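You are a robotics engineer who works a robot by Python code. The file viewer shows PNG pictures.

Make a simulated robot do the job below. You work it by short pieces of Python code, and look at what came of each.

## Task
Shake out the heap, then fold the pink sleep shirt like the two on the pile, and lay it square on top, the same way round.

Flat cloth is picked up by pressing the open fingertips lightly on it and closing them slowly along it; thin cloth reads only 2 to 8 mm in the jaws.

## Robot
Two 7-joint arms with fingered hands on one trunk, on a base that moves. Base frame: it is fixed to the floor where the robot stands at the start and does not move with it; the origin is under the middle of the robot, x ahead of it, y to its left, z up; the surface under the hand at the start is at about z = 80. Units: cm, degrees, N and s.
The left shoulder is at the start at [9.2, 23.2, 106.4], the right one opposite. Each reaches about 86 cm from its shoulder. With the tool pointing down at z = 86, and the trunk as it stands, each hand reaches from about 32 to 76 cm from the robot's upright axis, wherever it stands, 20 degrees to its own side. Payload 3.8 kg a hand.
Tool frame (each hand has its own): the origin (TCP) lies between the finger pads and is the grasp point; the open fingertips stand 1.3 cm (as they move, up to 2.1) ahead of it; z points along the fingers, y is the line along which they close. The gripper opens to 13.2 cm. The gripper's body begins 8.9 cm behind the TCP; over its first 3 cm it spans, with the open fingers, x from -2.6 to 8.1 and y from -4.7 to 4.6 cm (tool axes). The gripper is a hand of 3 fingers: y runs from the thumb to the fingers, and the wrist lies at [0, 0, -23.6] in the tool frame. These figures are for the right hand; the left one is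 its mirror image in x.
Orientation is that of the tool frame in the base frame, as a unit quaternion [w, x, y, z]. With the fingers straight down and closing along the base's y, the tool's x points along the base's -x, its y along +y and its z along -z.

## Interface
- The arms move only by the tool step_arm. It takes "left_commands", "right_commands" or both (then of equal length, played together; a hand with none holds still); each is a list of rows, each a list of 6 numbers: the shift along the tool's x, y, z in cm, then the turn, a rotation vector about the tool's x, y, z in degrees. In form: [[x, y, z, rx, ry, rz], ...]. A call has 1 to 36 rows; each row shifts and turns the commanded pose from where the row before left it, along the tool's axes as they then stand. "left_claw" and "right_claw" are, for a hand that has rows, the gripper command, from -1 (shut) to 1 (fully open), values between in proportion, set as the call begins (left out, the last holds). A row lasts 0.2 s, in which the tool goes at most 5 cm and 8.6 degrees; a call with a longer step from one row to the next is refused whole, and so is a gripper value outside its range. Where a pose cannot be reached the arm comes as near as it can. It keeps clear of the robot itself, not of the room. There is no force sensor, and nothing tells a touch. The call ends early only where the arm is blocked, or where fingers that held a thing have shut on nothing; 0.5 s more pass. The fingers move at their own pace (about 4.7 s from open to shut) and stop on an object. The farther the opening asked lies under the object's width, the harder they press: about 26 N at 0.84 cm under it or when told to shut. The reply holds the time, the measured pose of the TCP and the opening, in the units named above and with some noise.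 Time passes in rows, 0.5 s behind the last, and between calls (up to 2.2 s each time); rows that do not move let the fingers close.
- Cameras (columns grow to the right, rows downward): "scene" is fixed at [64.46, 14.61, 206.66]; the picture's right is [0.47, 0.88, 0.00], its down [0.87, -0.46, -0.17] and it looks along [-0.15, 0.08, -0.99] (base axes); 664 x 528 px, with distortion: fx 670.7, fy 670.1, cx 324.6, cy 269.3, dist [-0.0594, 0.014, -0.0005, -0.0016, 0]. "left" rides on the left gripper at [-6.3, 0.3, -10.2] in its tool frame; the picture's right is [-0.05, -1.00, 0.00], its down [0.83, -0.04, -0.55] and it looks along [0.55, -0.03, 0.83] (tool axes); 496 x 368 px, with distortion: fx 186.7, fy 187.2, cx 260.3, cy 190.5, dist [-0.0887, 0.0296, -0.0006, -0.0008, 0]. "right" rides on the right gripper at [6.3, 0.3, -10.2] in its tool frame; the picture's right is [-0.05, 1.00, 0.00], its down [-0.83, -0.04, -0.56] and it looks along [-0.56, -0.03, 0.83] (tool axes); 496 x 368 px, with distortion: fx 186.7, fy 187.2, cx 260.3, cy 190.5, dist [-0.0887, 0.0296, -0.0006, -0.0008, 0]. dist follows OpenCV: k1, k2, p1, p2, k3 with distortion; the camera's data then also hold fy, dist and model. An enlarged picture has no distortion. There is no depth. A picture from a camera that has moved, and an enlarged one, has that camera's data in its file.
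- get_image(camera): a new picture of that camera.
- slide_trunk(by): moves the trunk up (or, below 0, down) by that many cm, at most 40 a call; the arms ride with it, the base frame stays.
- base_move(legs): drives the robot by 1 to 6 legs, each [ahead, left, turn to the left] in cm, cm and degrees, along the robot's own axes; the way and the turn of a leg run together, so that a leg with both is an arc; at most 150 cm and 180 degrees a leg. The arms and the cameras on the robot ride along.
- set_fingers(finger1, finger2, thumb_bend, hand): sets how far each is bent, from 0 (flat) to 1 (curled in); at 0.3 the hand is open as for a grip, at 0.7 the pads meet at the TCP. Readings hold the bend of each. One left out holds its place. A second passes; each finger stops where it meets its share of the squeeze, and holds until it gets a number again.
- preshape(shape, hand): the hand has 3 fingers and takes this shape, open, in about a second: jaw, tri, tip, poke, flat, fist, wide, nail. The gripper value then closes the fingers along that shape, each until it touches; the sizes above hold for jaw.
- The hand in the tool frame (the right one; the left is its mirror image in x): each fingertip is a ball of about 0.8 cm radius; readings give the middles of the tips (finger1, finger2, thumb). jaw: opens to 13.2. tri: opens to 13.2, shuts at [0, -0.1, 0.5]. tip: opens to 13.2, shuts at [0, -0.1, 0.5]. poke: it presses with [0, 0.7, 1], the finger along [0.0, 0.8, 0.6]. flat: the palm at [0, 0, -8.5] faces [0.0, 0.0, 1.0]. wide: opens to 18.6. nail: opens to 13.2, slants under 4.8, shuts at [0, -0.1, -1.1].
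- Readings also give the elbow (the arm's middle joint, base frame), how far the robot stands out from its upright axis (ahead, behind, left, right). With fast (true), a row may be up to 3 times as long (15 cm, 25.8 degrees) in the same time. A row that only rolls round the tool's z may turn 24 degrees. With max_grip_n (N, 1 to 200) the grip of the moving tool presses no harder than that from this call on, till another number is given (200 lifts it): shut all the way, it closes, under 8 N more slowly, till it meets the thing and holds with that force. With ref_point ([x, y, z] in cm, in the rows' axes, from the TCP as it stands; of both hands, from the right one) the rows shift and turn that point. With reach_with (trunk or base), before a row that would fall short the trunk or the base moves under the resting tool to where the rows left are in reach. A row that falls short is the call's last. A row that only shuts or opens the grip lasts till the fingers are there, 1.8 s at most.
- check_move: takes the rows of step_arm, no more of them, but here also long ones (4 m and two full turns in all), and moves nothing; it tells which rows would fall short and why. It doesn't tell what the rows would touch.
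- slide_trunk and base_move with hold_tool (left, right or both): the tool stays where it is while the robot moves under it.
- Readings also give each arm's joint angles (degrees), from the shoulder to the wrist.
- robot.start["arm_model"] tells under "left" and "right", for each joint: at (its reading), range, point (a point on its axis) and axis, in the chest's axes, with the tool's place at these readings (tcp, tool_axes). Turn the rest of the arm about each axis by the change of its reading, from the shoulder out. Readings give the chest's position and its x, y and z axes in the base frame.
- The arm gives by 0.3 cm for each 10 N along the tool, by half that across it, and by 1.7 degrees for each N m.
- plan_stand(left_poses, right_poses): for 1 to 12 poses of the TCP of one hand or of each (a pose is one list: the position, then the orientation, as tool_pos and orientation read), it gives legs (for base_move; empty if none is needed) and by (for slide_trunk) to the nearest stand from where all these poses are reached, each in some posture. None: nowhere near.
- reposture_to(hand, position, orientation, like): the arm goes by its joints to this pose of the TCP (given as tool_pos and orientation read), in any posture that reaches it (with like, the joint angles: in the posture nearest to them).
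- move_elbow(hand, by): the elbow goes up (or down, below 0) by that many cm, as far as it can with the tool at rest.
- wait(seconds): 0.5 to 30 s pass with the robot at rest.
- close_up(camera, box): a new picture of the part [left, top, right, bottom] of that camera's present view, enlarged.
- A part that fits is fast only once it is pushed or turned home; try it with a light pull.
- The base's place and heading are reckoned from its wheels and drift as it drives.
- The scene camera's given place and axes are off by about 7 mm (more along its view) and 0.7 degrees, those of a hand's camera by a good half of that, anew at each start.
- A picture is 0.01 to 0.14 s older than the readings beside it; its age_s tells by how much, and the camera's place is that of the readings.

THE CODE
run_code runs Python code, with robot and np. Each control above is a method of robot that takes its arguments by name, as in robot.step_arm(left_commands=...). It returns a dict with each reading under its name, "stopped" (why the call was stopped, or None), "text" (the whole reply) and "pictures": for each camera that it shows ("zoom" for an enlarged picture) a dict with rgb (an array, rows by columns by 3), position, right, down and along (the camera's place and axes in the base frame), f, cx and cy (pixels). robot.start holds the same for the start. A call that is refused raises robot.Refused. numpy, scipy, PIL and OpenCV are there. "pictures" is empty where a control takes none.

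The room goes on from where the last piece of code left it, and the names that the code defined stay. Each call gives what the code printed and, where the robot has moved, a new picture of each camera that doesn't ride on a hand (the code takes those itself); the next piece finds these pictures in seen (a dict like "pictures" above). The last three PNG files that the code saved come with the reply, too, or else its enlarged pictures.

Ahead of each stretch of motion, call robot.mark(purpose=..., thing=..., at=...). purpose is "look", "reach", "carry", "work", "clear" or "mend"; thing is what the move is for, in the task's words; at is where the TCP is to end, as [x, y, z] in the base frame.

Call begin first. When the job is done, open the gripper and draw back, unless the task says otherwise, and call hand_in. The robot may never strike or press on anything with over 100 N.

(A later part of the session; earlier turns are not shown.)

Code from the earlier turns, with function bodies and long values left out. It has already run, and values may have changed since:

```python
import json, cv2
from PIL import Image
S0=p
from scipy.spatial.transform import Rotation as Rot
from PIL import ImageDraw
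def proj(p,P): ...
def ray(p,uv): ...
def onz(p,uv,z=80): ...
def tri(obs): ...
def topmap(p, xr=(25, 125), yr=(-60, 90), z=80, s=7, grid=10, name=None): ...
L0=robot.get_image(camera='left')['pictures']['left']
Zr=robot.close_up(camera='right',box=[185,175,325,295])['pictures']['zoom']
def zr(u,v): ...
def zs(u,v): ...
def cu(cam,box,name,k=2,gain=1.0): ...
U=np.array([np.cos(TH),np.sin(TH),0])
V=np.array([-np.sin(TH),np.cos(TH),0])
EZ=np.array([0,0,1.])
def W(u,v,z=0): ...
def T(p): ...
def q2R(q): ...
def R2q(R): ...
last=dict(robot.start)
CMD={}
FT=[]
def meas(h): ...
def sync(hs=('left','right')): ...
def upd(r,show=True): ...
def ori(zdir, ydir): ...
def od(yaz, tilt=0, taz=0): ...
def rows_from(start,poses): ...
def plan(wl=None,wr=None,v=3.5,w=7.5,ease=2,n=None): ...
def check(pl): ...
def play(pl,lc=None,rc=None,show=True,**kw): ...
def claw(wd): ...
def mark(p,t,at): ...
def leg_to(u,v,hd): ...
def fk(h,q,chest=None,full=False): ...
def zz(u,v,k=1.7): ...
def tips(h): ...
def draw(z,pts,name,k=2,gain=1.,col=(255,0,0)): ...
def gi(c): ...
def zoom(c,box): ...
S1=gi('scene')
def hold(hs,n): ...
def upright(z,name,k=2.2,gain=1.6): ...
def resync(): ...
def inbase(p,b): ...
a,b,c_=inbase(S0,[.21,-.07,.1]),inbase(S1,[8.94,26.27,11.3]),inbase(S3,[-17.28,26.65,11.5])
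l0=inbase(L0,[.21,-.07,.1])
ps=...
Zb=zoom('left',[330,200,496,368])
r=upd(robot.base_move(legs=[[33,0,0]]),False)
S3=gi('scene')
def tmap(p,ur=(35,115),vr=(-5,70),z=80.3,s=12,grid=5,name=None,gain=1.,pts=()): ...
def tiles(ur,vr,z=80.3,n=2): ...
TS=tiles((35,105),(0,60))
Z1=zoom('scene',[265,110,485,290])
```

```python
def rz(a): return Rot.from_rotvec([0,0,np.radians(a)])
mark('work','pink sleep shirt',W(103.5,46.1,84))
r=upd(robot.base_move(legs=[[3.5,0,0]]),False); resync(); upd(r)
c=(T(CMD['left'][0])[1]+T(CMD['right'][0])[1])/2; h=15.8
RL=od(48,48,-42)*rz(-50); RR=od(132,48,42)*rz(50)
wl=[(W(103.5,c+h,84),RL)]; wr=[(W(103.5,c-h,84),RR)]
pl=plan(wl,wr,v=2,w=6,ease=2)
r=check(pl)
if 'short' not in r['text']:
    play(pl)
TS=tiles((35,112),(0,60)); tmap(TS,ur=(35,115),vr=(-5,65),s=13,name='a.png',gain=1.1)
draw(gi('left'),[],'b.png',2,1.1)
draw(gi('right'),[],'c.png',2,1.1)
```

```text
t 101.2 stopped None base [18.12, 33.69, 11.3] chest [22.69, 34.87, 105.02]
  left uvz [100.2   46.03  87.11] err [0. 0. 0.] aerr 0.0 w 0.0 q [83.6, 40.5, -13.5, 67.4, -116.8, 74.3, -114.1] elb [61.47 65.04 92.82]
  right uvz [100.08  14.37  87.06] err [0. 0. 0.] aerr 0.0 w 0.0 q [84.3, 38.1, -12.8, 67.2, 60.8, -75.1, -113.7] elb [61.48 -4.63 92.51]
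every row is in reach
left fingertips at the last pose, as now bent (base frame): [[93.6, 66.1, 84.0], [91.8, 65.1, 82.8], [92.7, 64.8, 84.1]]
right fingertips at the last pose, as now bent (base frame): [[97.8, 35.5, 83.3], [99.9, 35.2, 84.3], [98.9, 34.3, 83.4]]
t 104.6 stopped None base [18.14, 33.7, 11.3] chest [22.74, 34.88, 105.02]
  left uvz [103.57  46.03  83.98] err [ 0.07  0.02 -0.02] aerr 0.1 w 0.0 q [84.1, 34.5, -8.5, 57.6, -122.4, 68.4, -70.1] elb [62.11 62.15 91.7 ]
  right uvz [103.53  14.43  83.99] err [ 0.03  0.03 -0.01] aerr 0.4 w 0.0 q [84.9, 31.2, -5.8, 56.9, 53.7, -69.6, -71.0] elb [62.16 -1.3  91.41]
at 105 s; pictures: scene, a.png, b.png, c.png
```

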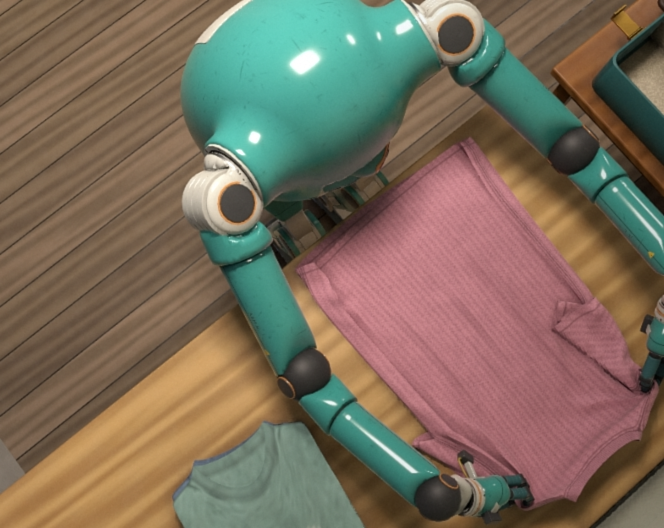

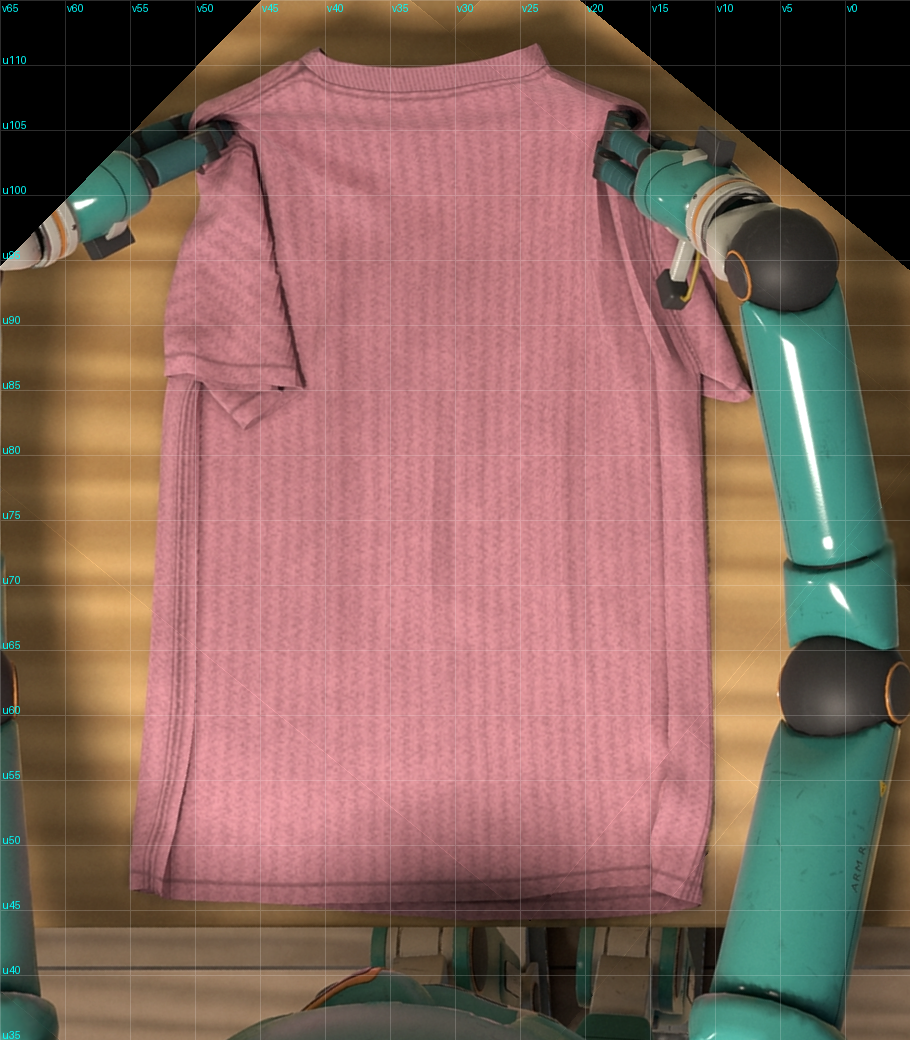

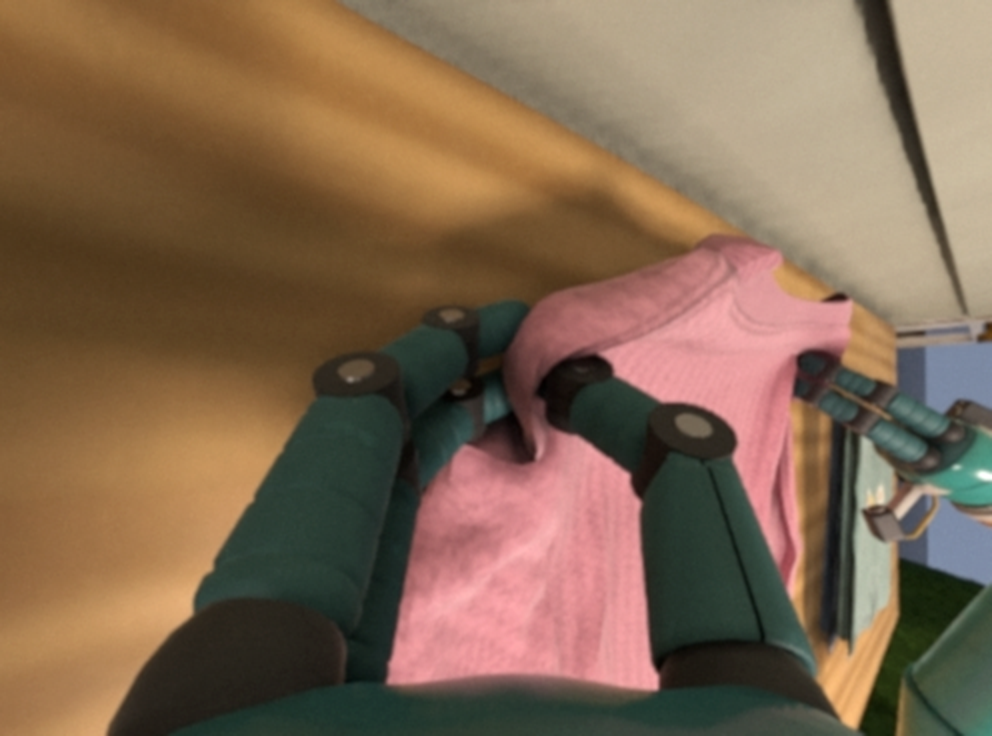

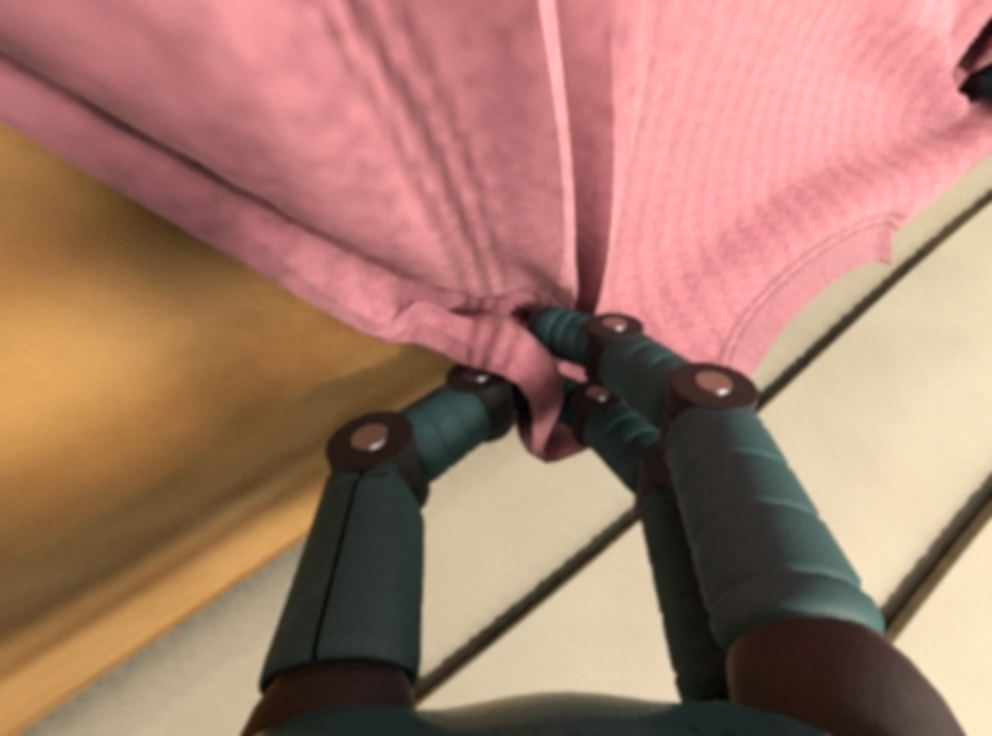

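```python
def outdir(R,s):
    n=T(R.apply([0,1,0])); d=np.array([0,s*1.0,0.55]); d=d-n*(d@n); return W(*(d/np.linalg.norm(d)))
pL,RL=CMD['left'];pR,RR=CMD['right']
dl,dr=outdir(RL,1),outdir(RR,-1); print(T(dl),T(dr))
wl=[(pL+dl*5.5,RL),(W(98,56,93),od(55,35,-35)*rz(-25)),(W(88,58,98),od(70,12,-20))]
wr=[(pR+dr*5.5,RR),(W(98,5,93),od(125,35,35)*rz(25)),(W(88,-1,98),od(110,12,20))]
pl=plan(wl,wr,v=3,w=7,ease=2)
for h_ in pl: pl[h_]=[CMD[h_]]*4+pl[h_]
r=check(pl)
if 'short' not in r['text']:
    mark('clear','pink sleep shirt',wl[-1][0])
    play(pl,lc=claw(3.5),rc=claw(3.5))
TS=tiles((35,112),(0,60)); tmap(TS,ur=(38,115),vr=(-5,65),s=13,name='a.png',gain=1.1)
L4=gi('left');R4=gi('right')
draw(L4,[],'b.png',2,1.1)
draw(R4,[],'c.png',2,1.1)
```

```text
[-0.02  0.57  0.82] [-0.02 -0.57  0.82]
every row is in reach
left fingertips at the last pose, as now bent (base frame): [[76.1, 74.3, 97.6], [73.7, 74.6, 97.2], [74.8, 73.6, 97.6]]
right fingertips at the last pose, as now bent (base frame): [[85.3, 16.4, 97.2], [87.5, 17.4, 97.7], [86.8, 16.0, 97.6]]
t 109.7 stopped None base [18.14, 33.7, 11.3] chest [22.75, 34.9, 104.98]
  left uvz [88.02 57.97 97.99] err [ 0.02 -0.03 -0.01] aerr 0.5 w 3.74 q [101.7, 61.6, -32.2, 76.8, -104.9, 111.0, -77.1] elb [ 60.72  71.42 105.5 ]
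  right uvz [88.   -1.06 98.  ] err [-0.   -0.06 -0.  ] aerr 0.1 w 3.67 q [100.1, 61.0, -28.0, 74.3, 72.4, -112.8, -81.8] elb [ 60.24 -12.45 104.89]
at 110 s; pictures: scene, a.png, b.png, c.png
```

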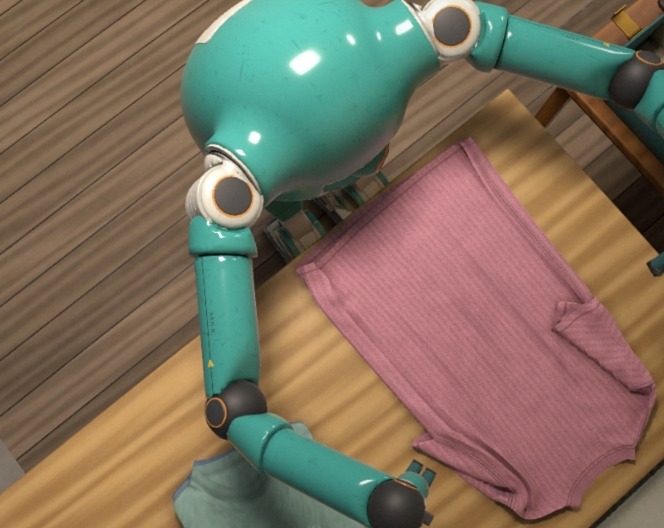

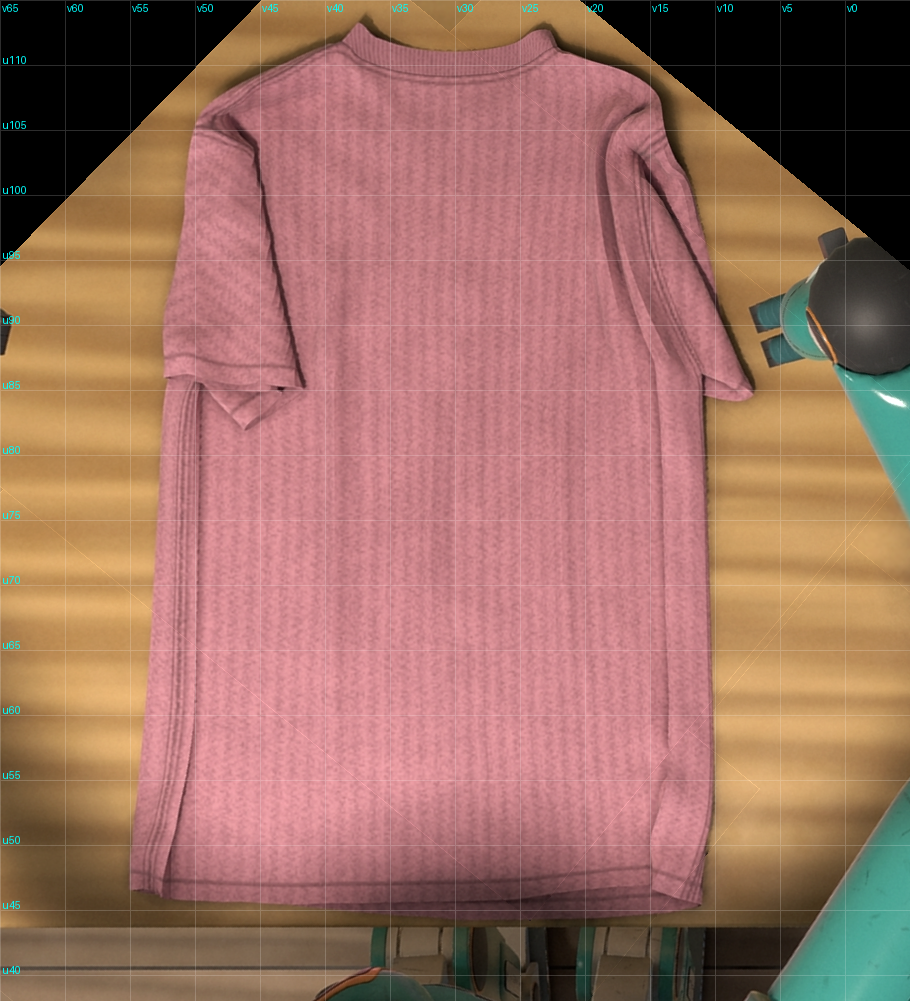

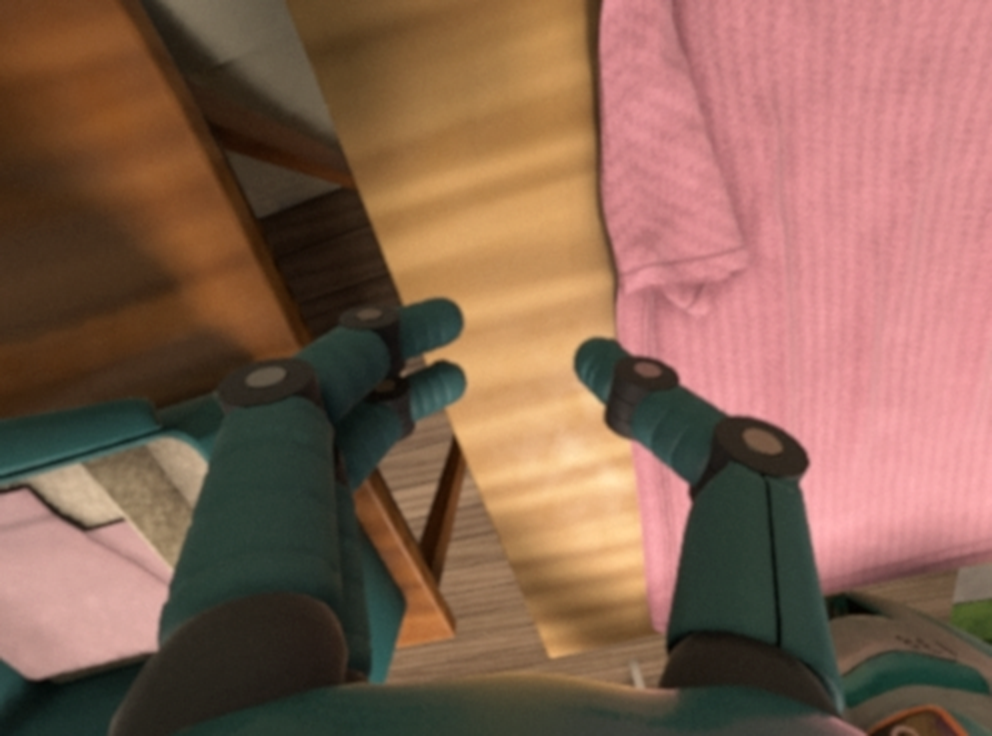

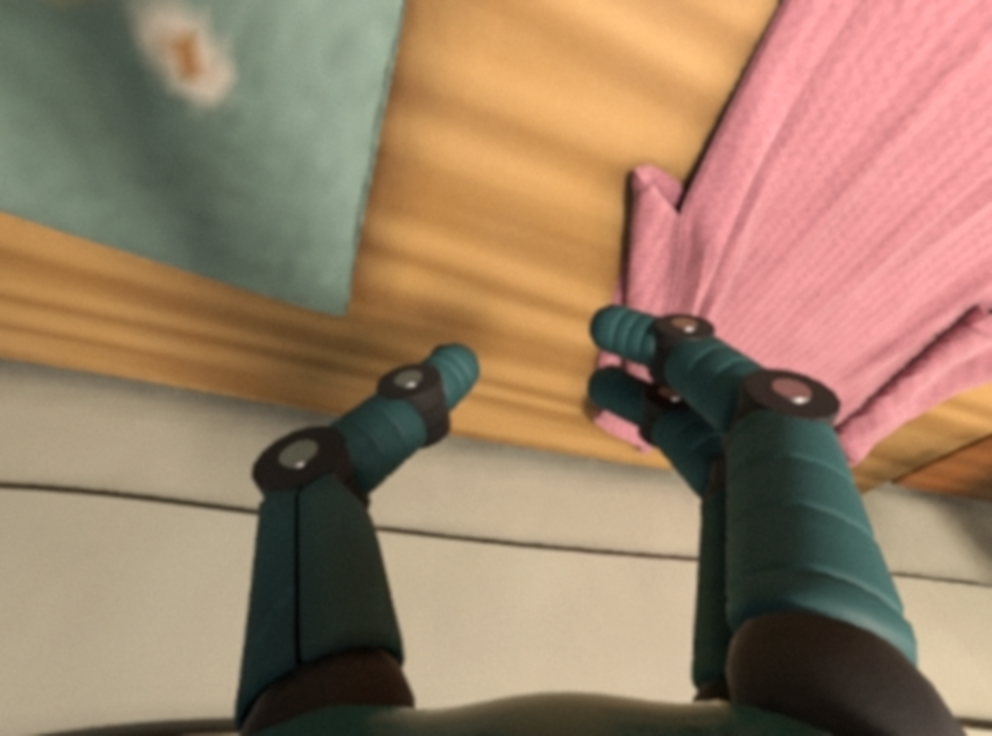

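```python
ZA=zoom('scene',[545,285,664,400]); draw(ZA,[],'a.png',1.6,1.15)
ZB=zoom('scene',[400,415,550,528]); draw(ZB,[],'b.png',1.6,1.15)
ZLc=zoom('left',[295,100,395,175]); ZRc=zoom('right',[290,60,390,150])
a=np.concatenate([ZLc['rgb'],ZRc['rgb']],1); Image.fromarray(a).resize((1488,553),Image.LANCZOS).save('c.png')
```

```text
at 110 s; pictures: a.png, b.png, c.png
```

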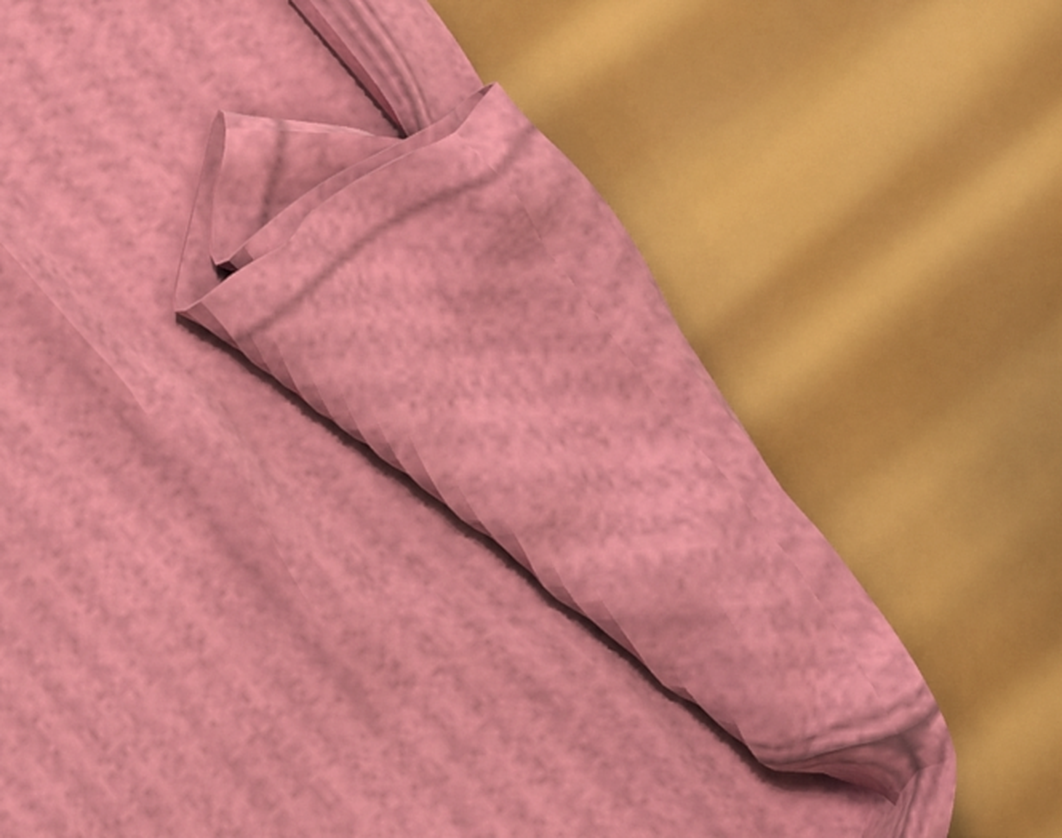

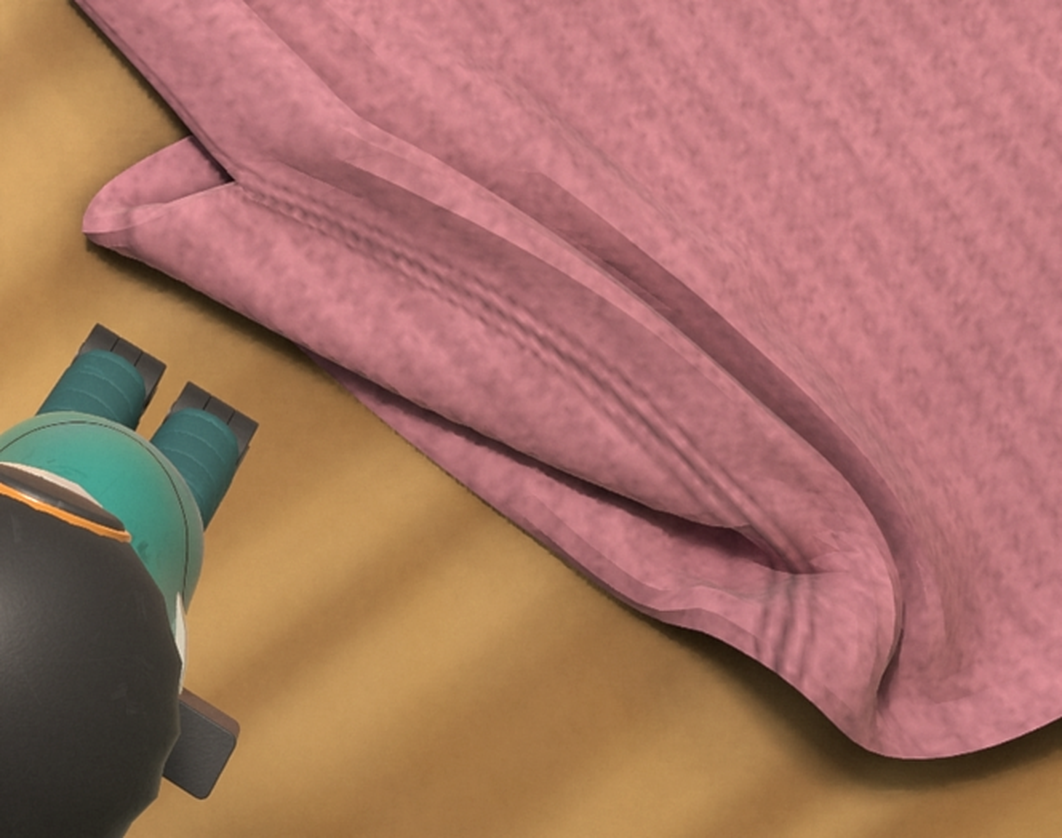

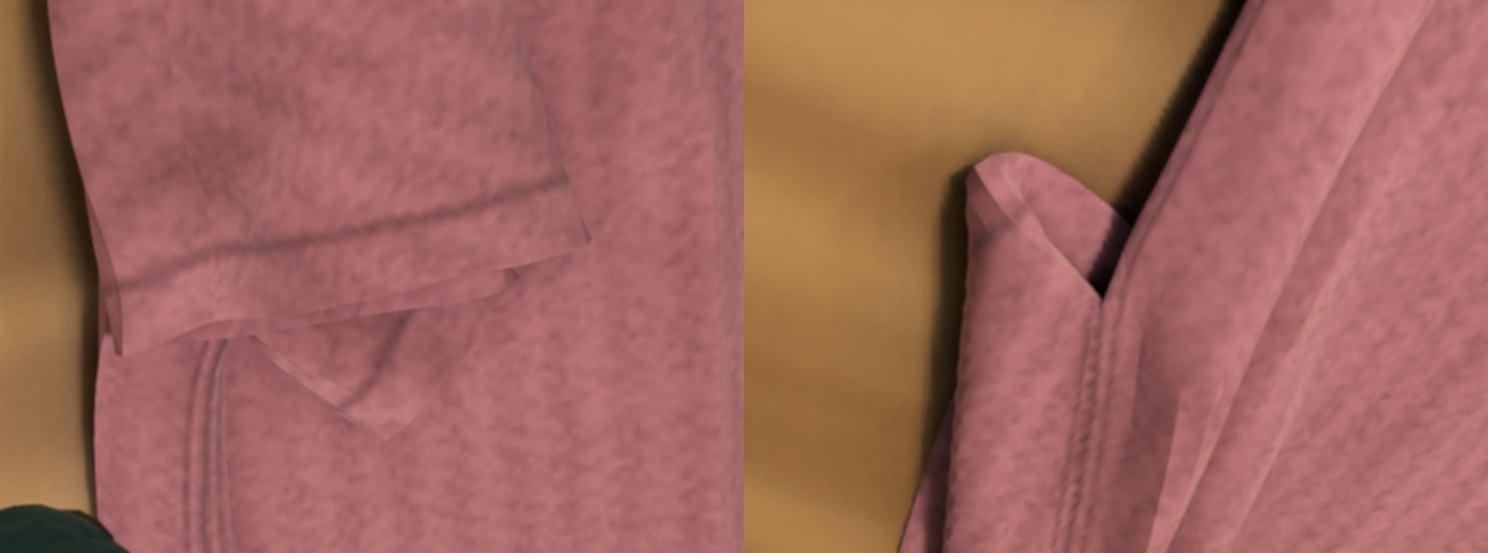

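```python
def cz(u,v,right=False): return ((u+.5)/1.5-.5-(496 if right else 0),(v+.5)/1.5-.5)
for n,a,b in [('L top corner',cz(120,355),zz(494,84,1.6)),('L fold',cz(591,241),zz(176,315,1.6)),('L low corner',cz(389,440),zz(219,111,1.6))]:
    X,e=tri([(ZLc,a),(ZA,b)]);print(n,T(X),np.round(e,2),'hand@81',T(onz(ZLc,[a],81)),'scene@81',T(onz(ZA,[b],81)))
for n,a,b in [('R armpit',cz(1102,302,1),zz(238,182,1.6)),('R tip',cz(972,168,1),zz(84,235,1.6))]:
    X,e=tri([(ZRc,a),(ZB,b)]);print(n,T(X),np.round(e,2),'hand@81',T(onz(ZRc,[a],81)),'scene@81',T(onz(ZB,[b],81)))
S4=gi('scene')
X,e=tri([(L4,zz(551,658,2)),(S4,(508,89))]);print('table corner',T(X),e,T(onz(L4,[zz(551,658,2)],80)))
print('pile far-left corner by right cam',T(onz(R4,[zz(347,313,2)],84)),T(tri([(R4,zz(347,313,2)),(Zr,zr(778,607))])[0]))
ZH1=zoom('scene',[285,230,395,318]); draw(ZH1,[],'a.png',1.4,1.2)
ZH2=zoom('scene',[420,125,530,213]); draw(ZH2,[],'b.png',1.4,1.2)
for h_ in('left','right'):
    print(sorted(set((round(w,1),round(float(np.mean([t[2] for t in f])),2)) for hh,s,w,f in FT if hh==h_))[::4])
```

```text
L top corner [85.8  51.07 83.02] [0.28 0.28] hand@81 [[85.6  50.47 81.  ]] scene@81 [[85.88 52.03 81.  ]]
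L fold [85.08 41.06 81.76] [0.15 0.15] hand@81 [[85.03 40.56 81.  ]] scene@81 [[85.05 41.36 81.  ]]
L low corner [81.97 45.52 81.61] [0.3 0.3] hand@81 [[82.03 45.12 81.  ]] scene@81 [[81.8  45.91 81.  ]]
R armpit [86.6  11.14 79.18] [0.1 0.1] hand@81 [[86.27 10.15 81.  ]] scene@81 [[86.21 11.02 81.  ]]
R tip [85.29  7.16 76.98] [0.03 0.03] hand@81 [[84.62  5.71 81.  ]] scene@81 [[84.67  6.99 81.  ]]
table corner [43.93 67.52 80.47] [0.21285586859691047, 0.21285586859690522] [[43.34 67.47 80.  ]]
pile far-left corner by right cam [[ 98.9  -11.02  84.  ]] [ 97.3  -10.13  85.61]
[(0.0, 0.51), (0.0, 0.6), (6.9, 0.43)]
[(0.0, 0.54), (0.0, 0.63), (7.0, 0.47)]
at 110 s; pictures: a.png, b.png
```

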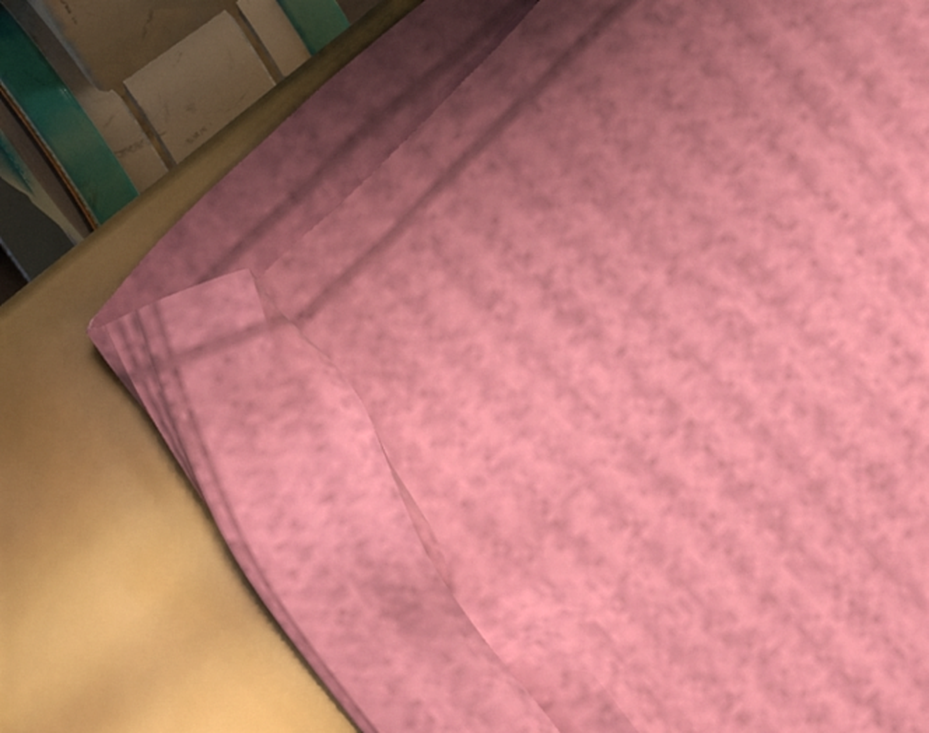

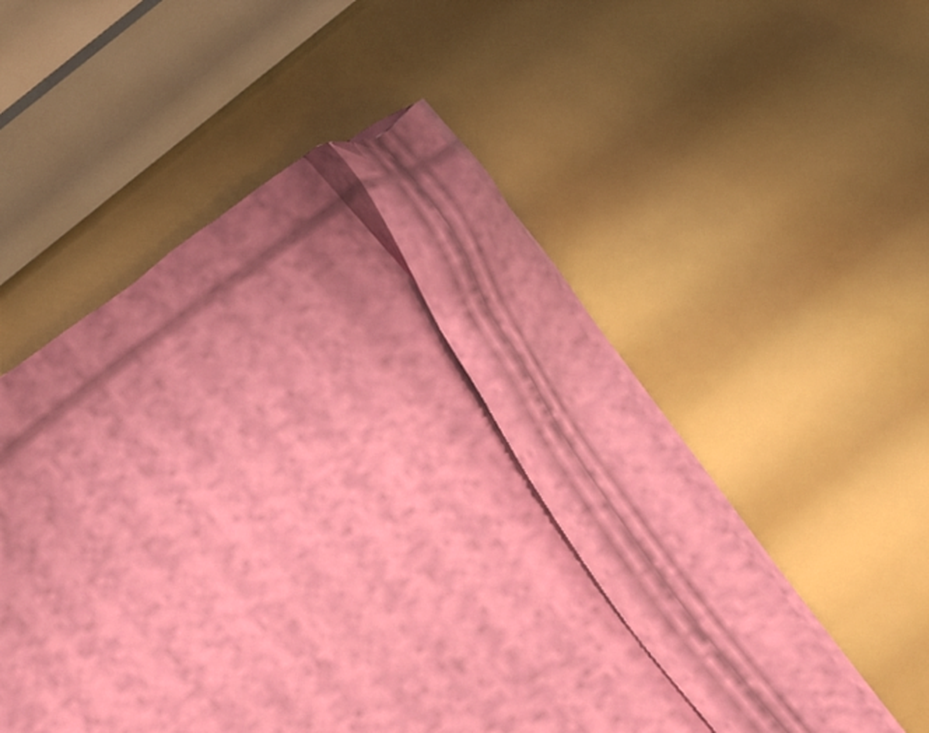

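```python
RL=od(50,6,0); RR=od(110,0,0)
wl=[(W(86.6,50,87.5),RL)]; wr=[(W(87,7.2,87),RR)]
pl=plan(wl,wr,v=3,w=7,ease=2)
r=check(pl)
if 'short' not in r['text']:
    mark('reach','pink sleep shirt',wl[-1][0])
    play(pl,lc=claw(4.5),rc=claw(3.7))
ZL2=zoom('left',[170,70,370,220]); ZR2=zoom('right',[170,70,370,220])
draw(ZL2,[],'a.png',2.2,1.2);draw(ZR2,[],'b.png',2.2,1.2)
```

```text
every row is in reach
left fingertips at the last pose, as now bent (base frame): [[77.3, 67.8, 87.2], [75.2, 69.0, 87.0], [73.8, 63.8, 86.9]]
right fingertips at the last pose, as now bent (base frame): [[81.6, 25.8, 86.5], [83.6, 27.1, 86.5], [85.3, 22.0, 86.6]]
t 111.7 stopped None base [18.14, 33.69, 11.3] chest [22.72, 34.88, 105.05]
  left uvz [86.61 49.97 87.42] err [ 0.01 -0.03 -0.08] aerr 0.3 w 4.62 q [101.8, 56.7, -51.5, 82.1, -100.9, 100.7, -84.2] elb [ 62.25  68.86 103.71]
  right uvz [87.03  7.21 86.96] err [ 0.03  0.01 -0.04] aerr 0.2 w 3.74 q [102.5, 53.9, -50.5, 72.2, 80.1, -104.8, -71.5] elb [ 62.56  -8.43 103.5 ]
at 112 s; pictures: scene, a.png, b.png
```

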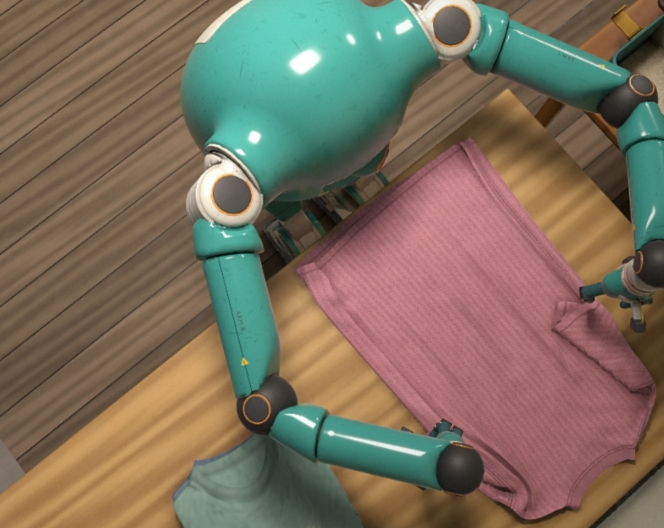

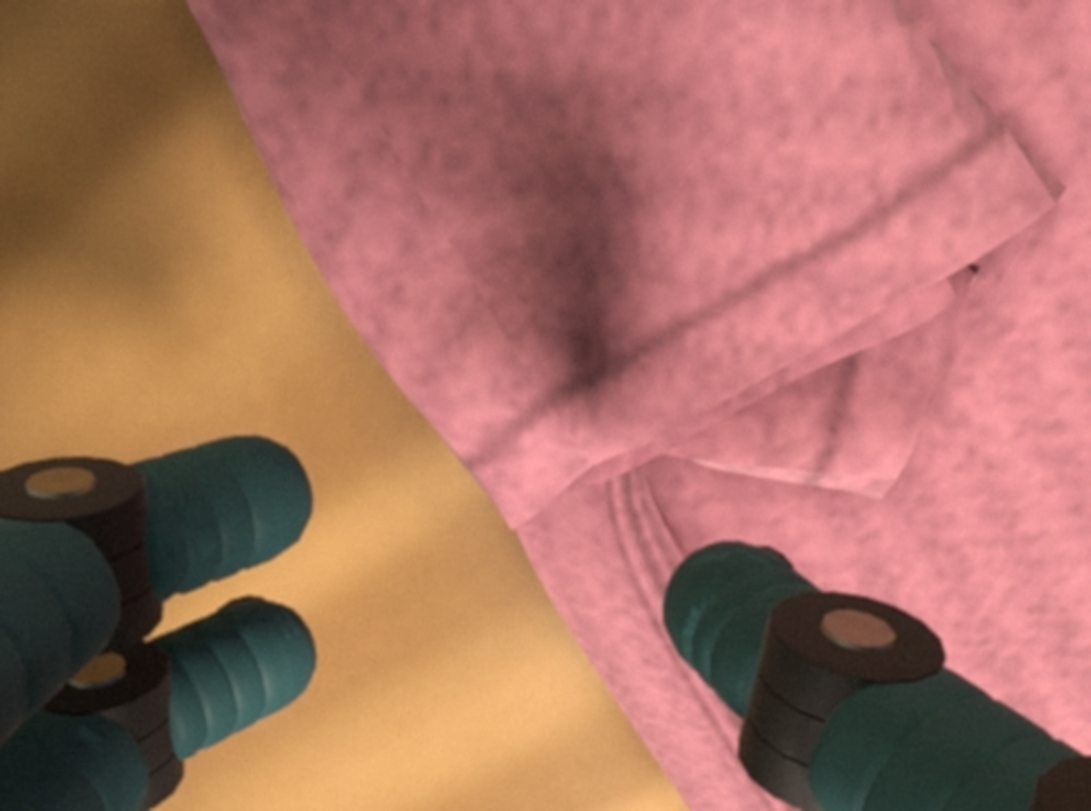

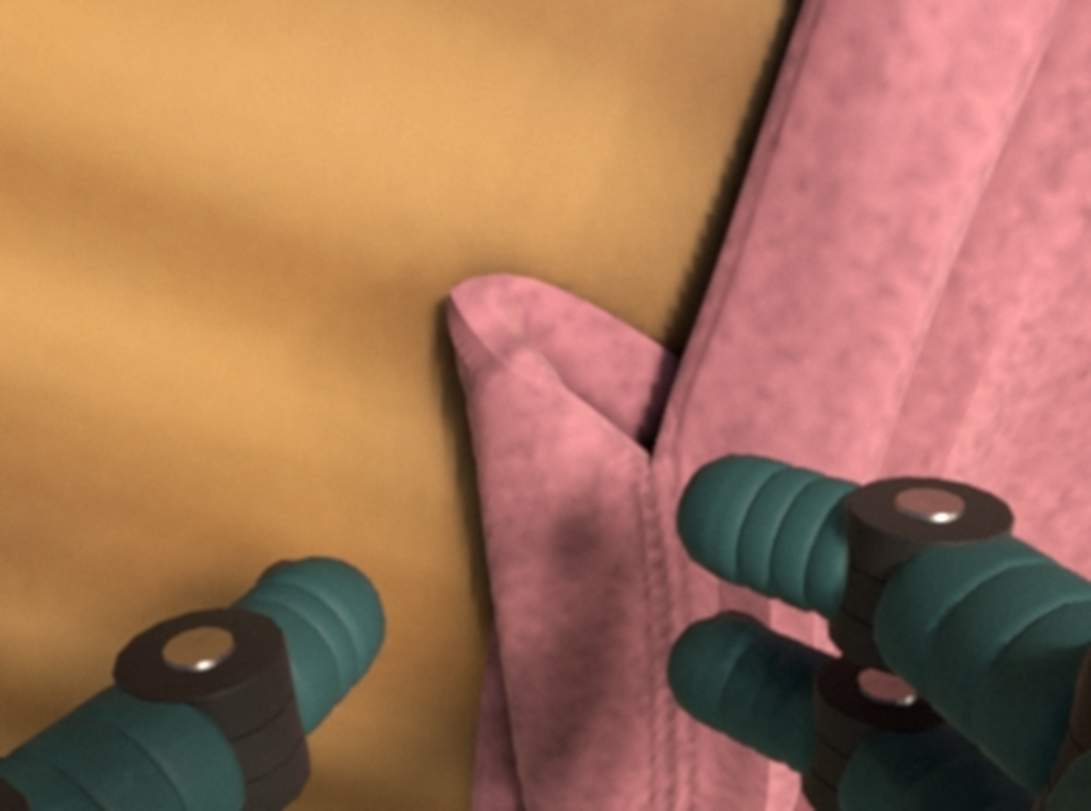

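```python
for n,a,b in [('L top corner',cz(120,355),(513,530)),('L stitch',cz(108,288),(473,470)),('L fold',cz(591,241),(1058,200)),('L low corner',cz(389,440),(882,497)),('seam/cuff',cz(218,340),(620,478)),('mid',cz(257,336),(668,455))]:
    X,e=tri([(ZLc,a),(ZL2,zz(*b,2.2))]);print(n,T(X),np.round(e,2))
for n,a,b in [('R armpit',cz(1102,302,1),(652,458)),('R tip',cz(972,168,1),(452,290)),('R under',cz(1130,225,1),(678,355))]:
    X,e=tri([(ZRc,a),(ZR2,zz(*b,2.2))]);print(n,T(X),np.round(e,2))
print(T(tips('left')),proj(ZL2,tips('left'))*2.2);print(T(tips('right')),proj(ZR2,tips('right'))*2.2)
```

```text
L top corner [85.73 50.6  81.55] [0.01 0.01]
L stitch [87.09 50.54 81.43] [0.04 0.04]
L fold [85.06 40.58 81.01] [0.03 0.03]
L low corner [81.82 44.85 80.28] [0.04 0.04]
seam/cuff [85.38 48.5  81.36] [0. 0.]
mid [85.16 47.61 81.1 ] [0. 0.]
R armpit [86.12  9.75 81.8 ] [0.04 0.04]
R tip [84.72  5.82 80.73] [0.05 0.05]
R under [84.58  9.69 81.12] [0. 0.]
[[89.52 51.48 87.24]
 [87.73 53.08 87.02]
 [84.7  47.6  86.83]] [[247.21 506.11]
 [258.82 667.51]
 [727.94 617.62]]
[[84.99  9.33 86.43]
 [87.26 10.09 86.47]
 [87.95  4.63 86.58]] [[706.08 506.93]
 [689.78 670.12]
 [278.81 615.42]]
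at 112 s; pictures: none, as the robot has not moved
```

```python
RL=od(50,0,0)
GL=W(86.8,50.1,82.0); GR=W(86.7,7.4,81.25)
mark('reach','pink sleep shirt',GL)
play(plan([(GL,RL)],[(GR,RR)],v=2,n=5))
a=zoom('left',[170,70,370,220]); b=zoom('right',[170,70,370,220])
play(hold(['left','right'],9),lc=-1,rc=-1)
c_=zoom('left',[170,70,370,220]); d_=zoom('right',[170,70,370,220])
def quad(l,name,k=1.3,gain=1.2):
    rows=[np.concatenate([x['rgb'] for x in l[i:i+2]],1) for i in range(0,len(l),2)]
    im=np.clip(np.concatenate(rows,0)*float(gain),0,255).astype(np.uint8)
    Image.fromarray(im).resize((int(im.shape[1]*k),int(im.shape[0]*k)),Image.LANCZOS).save(name)
quad([a,b,c_,d_],'a.png'); print(last['left_fingertips'],last['right_fingertips'])
```

```text
t 113.2 stopped None base [18.14, 33.7, 11.3] chest [22.64, 34.89, 105.09]
  left uvz [86.82 50.14 81.95] err [ 0.02  0.04 -0.05] aerr 0.4 w 4.62 q [99.0, 52.9, -54.0, 74.5, -100.8, 98.8, -88.3] elb [ 62.77  67.41 101.51]
  right uvz [86.75  7.58 81.84] err [0.05 0.18 0.59] aerr 0.7 w 3.78 q [97.0, 53.2, -50.8, 74.1, 77.8, -99.7, -71.0] elb [ 62.1   -8.85 100.8 ]
t 117.7 stopped None base [18.14, 33.7, 11.3] chest [22.66, 34.9, 105.08]
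  left uvz [86.84 50.09 81.99] err [ 0.04 -0.01 -0.01] aerr 0.4 w 0.0 q [99.1, 52.8, -54.0, 74.5, -100.8, 98.9, -88.2] elb [ 62.77  67.41 101.51]
  right uvz [86.8   7.56 81.75] err [0.1  0.16 0.5 ] aerr 0.3 w 0.0 q [97.1, 53.1, -51.0, 73.8, 77.7, -99.8, -71.1] elb [ 62.1   -8.85 100.8 ]
[[-1.19, 0.77, 0.57], [1.16, -0.64, 0.08], [0.01, -0.13, 0.3]] [[1.21, 0.87, 0.74], [-1.18, 1.32, 0.29], [-0.02, -0.33, 0.4]]
at 119 s; pictures: scene, a.png
```

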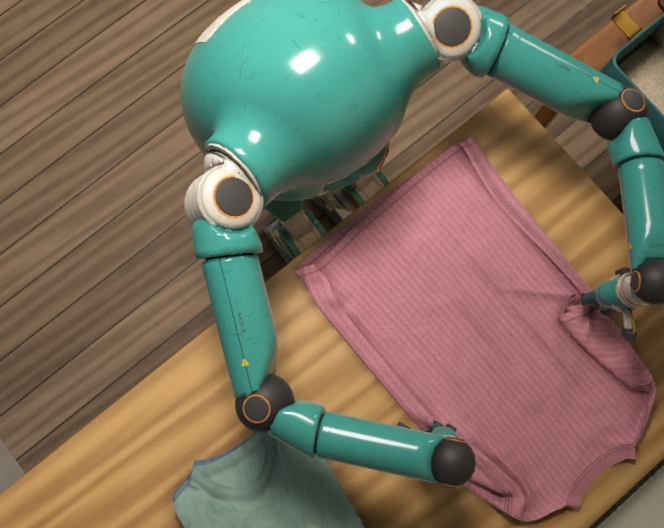

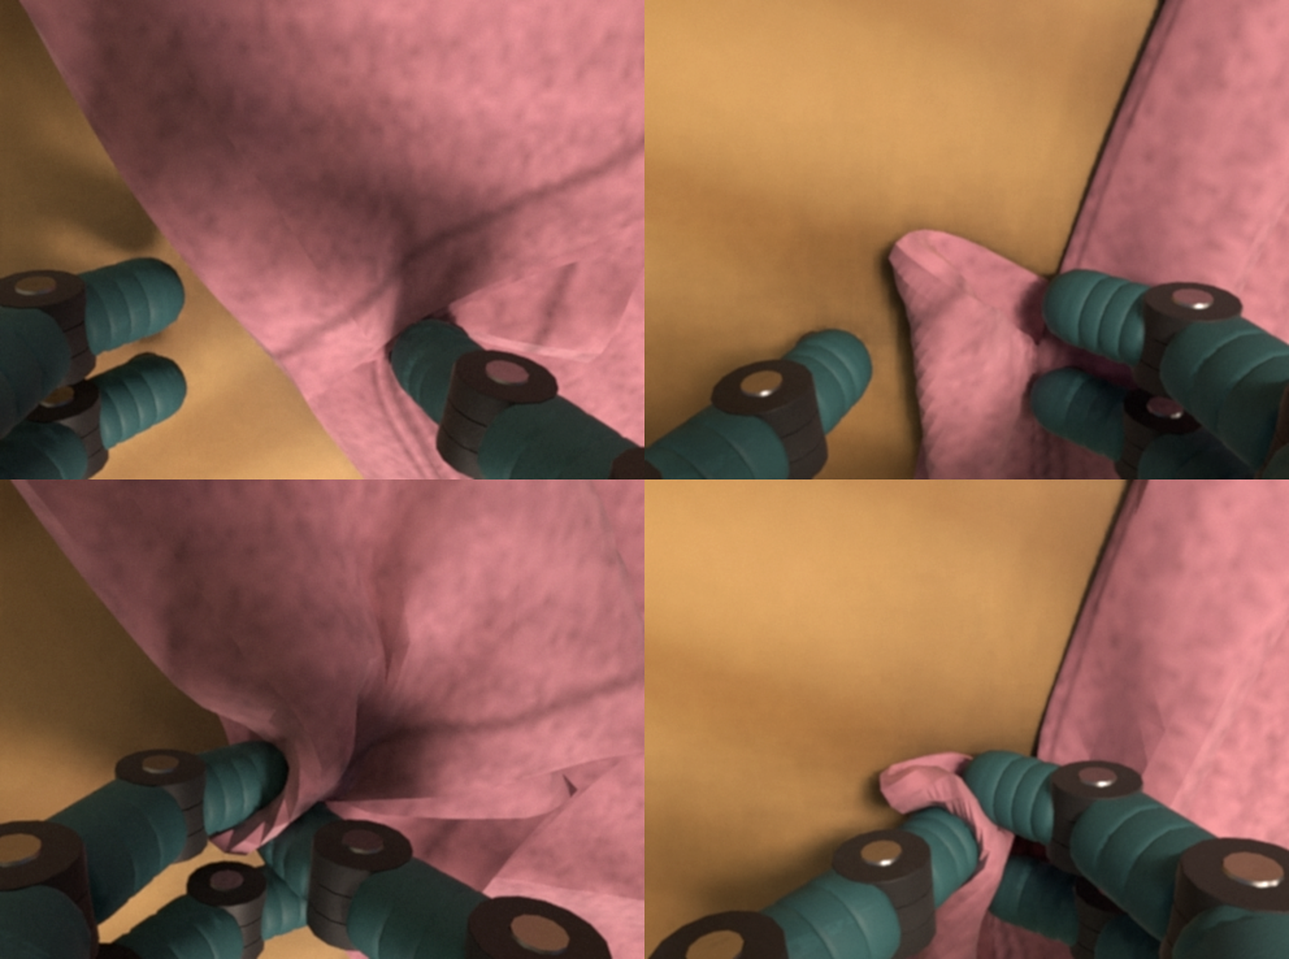

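```python
mark('work','pink sleep shirt',W(87.8,52.5,86))
play(plan([(W(87.8,52.5,86),od(58,0,0))],[(W(86.9,6.6,83),RR)],v=1.5,n=5))
ZA=zoom('scene',[530,250,664,400]); draw(ZA,[],'a.png',1.5,1.15)
quad([gi('left'),gi('right')],'b.png',1.4,1.1); print(last['left_fingertips'],last['right_fingertips'])
```

```text
t 120.0 stopped None base [18.14, 33.7, 11.3] chest [22.73, 34.87, 105.06]
  left uvz [87.84 52.48 85.96] err [ 0.04 -0.02 -0.04] aerr 0.1 w 0.0 q [102.5, 54.7, -52.5, 70.6, -99.1, 102.4, -84.7] elb [ 62.82  67.82 103.57]
  right uvz [86.97  6.57 83.03] err [ 0.07 -0.03  0.03] aerr 0.2 w 0.0 q [98.1, 54.0, -50.5, 73.1, 78.2, -101.3, -72.2] elb [ 62.03  -9.03 101.51]
[[-1.19, 0.77, 0.57], [1.16, -0.64, 0.08], [0.01, -0.13, 0.3]] [[1.21, 1.04, 0.64], [-1.18, 1.32, 0.29], [-0.09, -0.29, 0.41]]
at 120 s; pictures: scene, a.png, b.png
```

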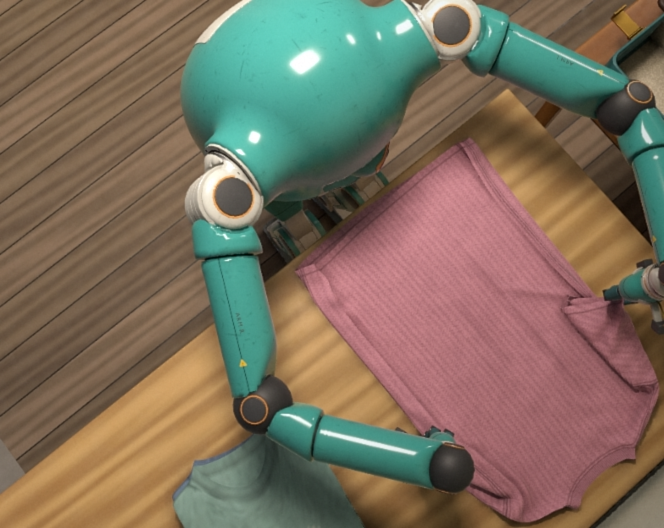

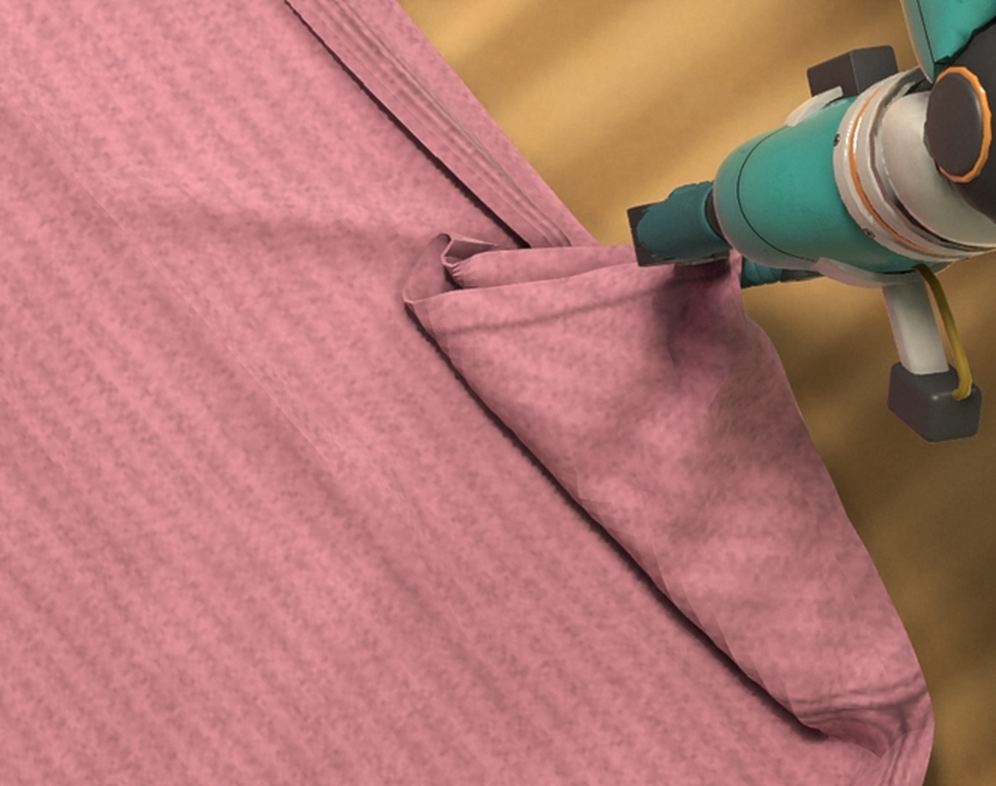

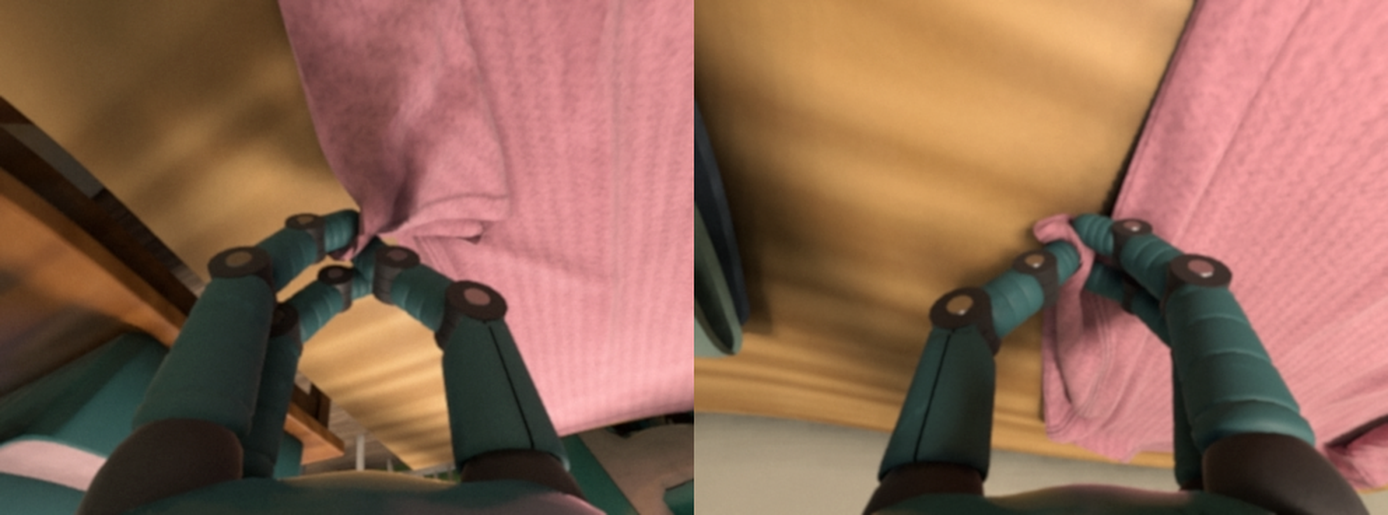

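```python
def arcp(a,r,z): return W(105-r*np.cos(np.radians(a)),49+r*np.sin(np.radians(a)),z)
wl=[(arcp(28,17,87),od(72,6,0)),(arcp(46,17.2,86),od(88,13,5)),(arcp(62,17.8,82.6),od(100,18,10))]
pl=plan(wl,None,v=2.2,w=7,ease=2)
r=check(pl)
if 'short' not in r['text']:
    mark('work','pink sleep shirt',wl[-1][0])
    play(pl)
TS=tiles((35,112),(0,66)); tmap(TS,ur=(38,115),vr=(-5,70),s=13,name='a.png',gain=1.1)
draw(gi('left'),[],'b.png',2,1.1)
```

```text
every row is in reach
left fingertips at the last pose, as now bent (base frame): [[82.8, 83.8, 82.4], [81.1, 81.6, 82.1], [82.0, 82.5, 82.3]]
t 122.8 stopped None base [18.14, 33.7, 11.3] chest [22.72, 34.87, 105.06]
  left uvz [96.67 64.76 82.61] err [0.02 0.04 0.01] aerr 0.2 w 0.0 q [95.9, 59.7, -50.3, 60.7, -111.3, 81.9, -59.4] elb [ 60.74  71.1  101.91]
  right uvz [86.98  6.58 83.02] err [ 0.08 -0.02  0.02] aerr 0.2 w 0.0 q [98.1, 53.9, -50.5, 73.1, 78.1, -101.2, -72.2] elb [ 62.03  -9.03 101.51]
at 123 s; pictures: scene, a.png, b.png
```

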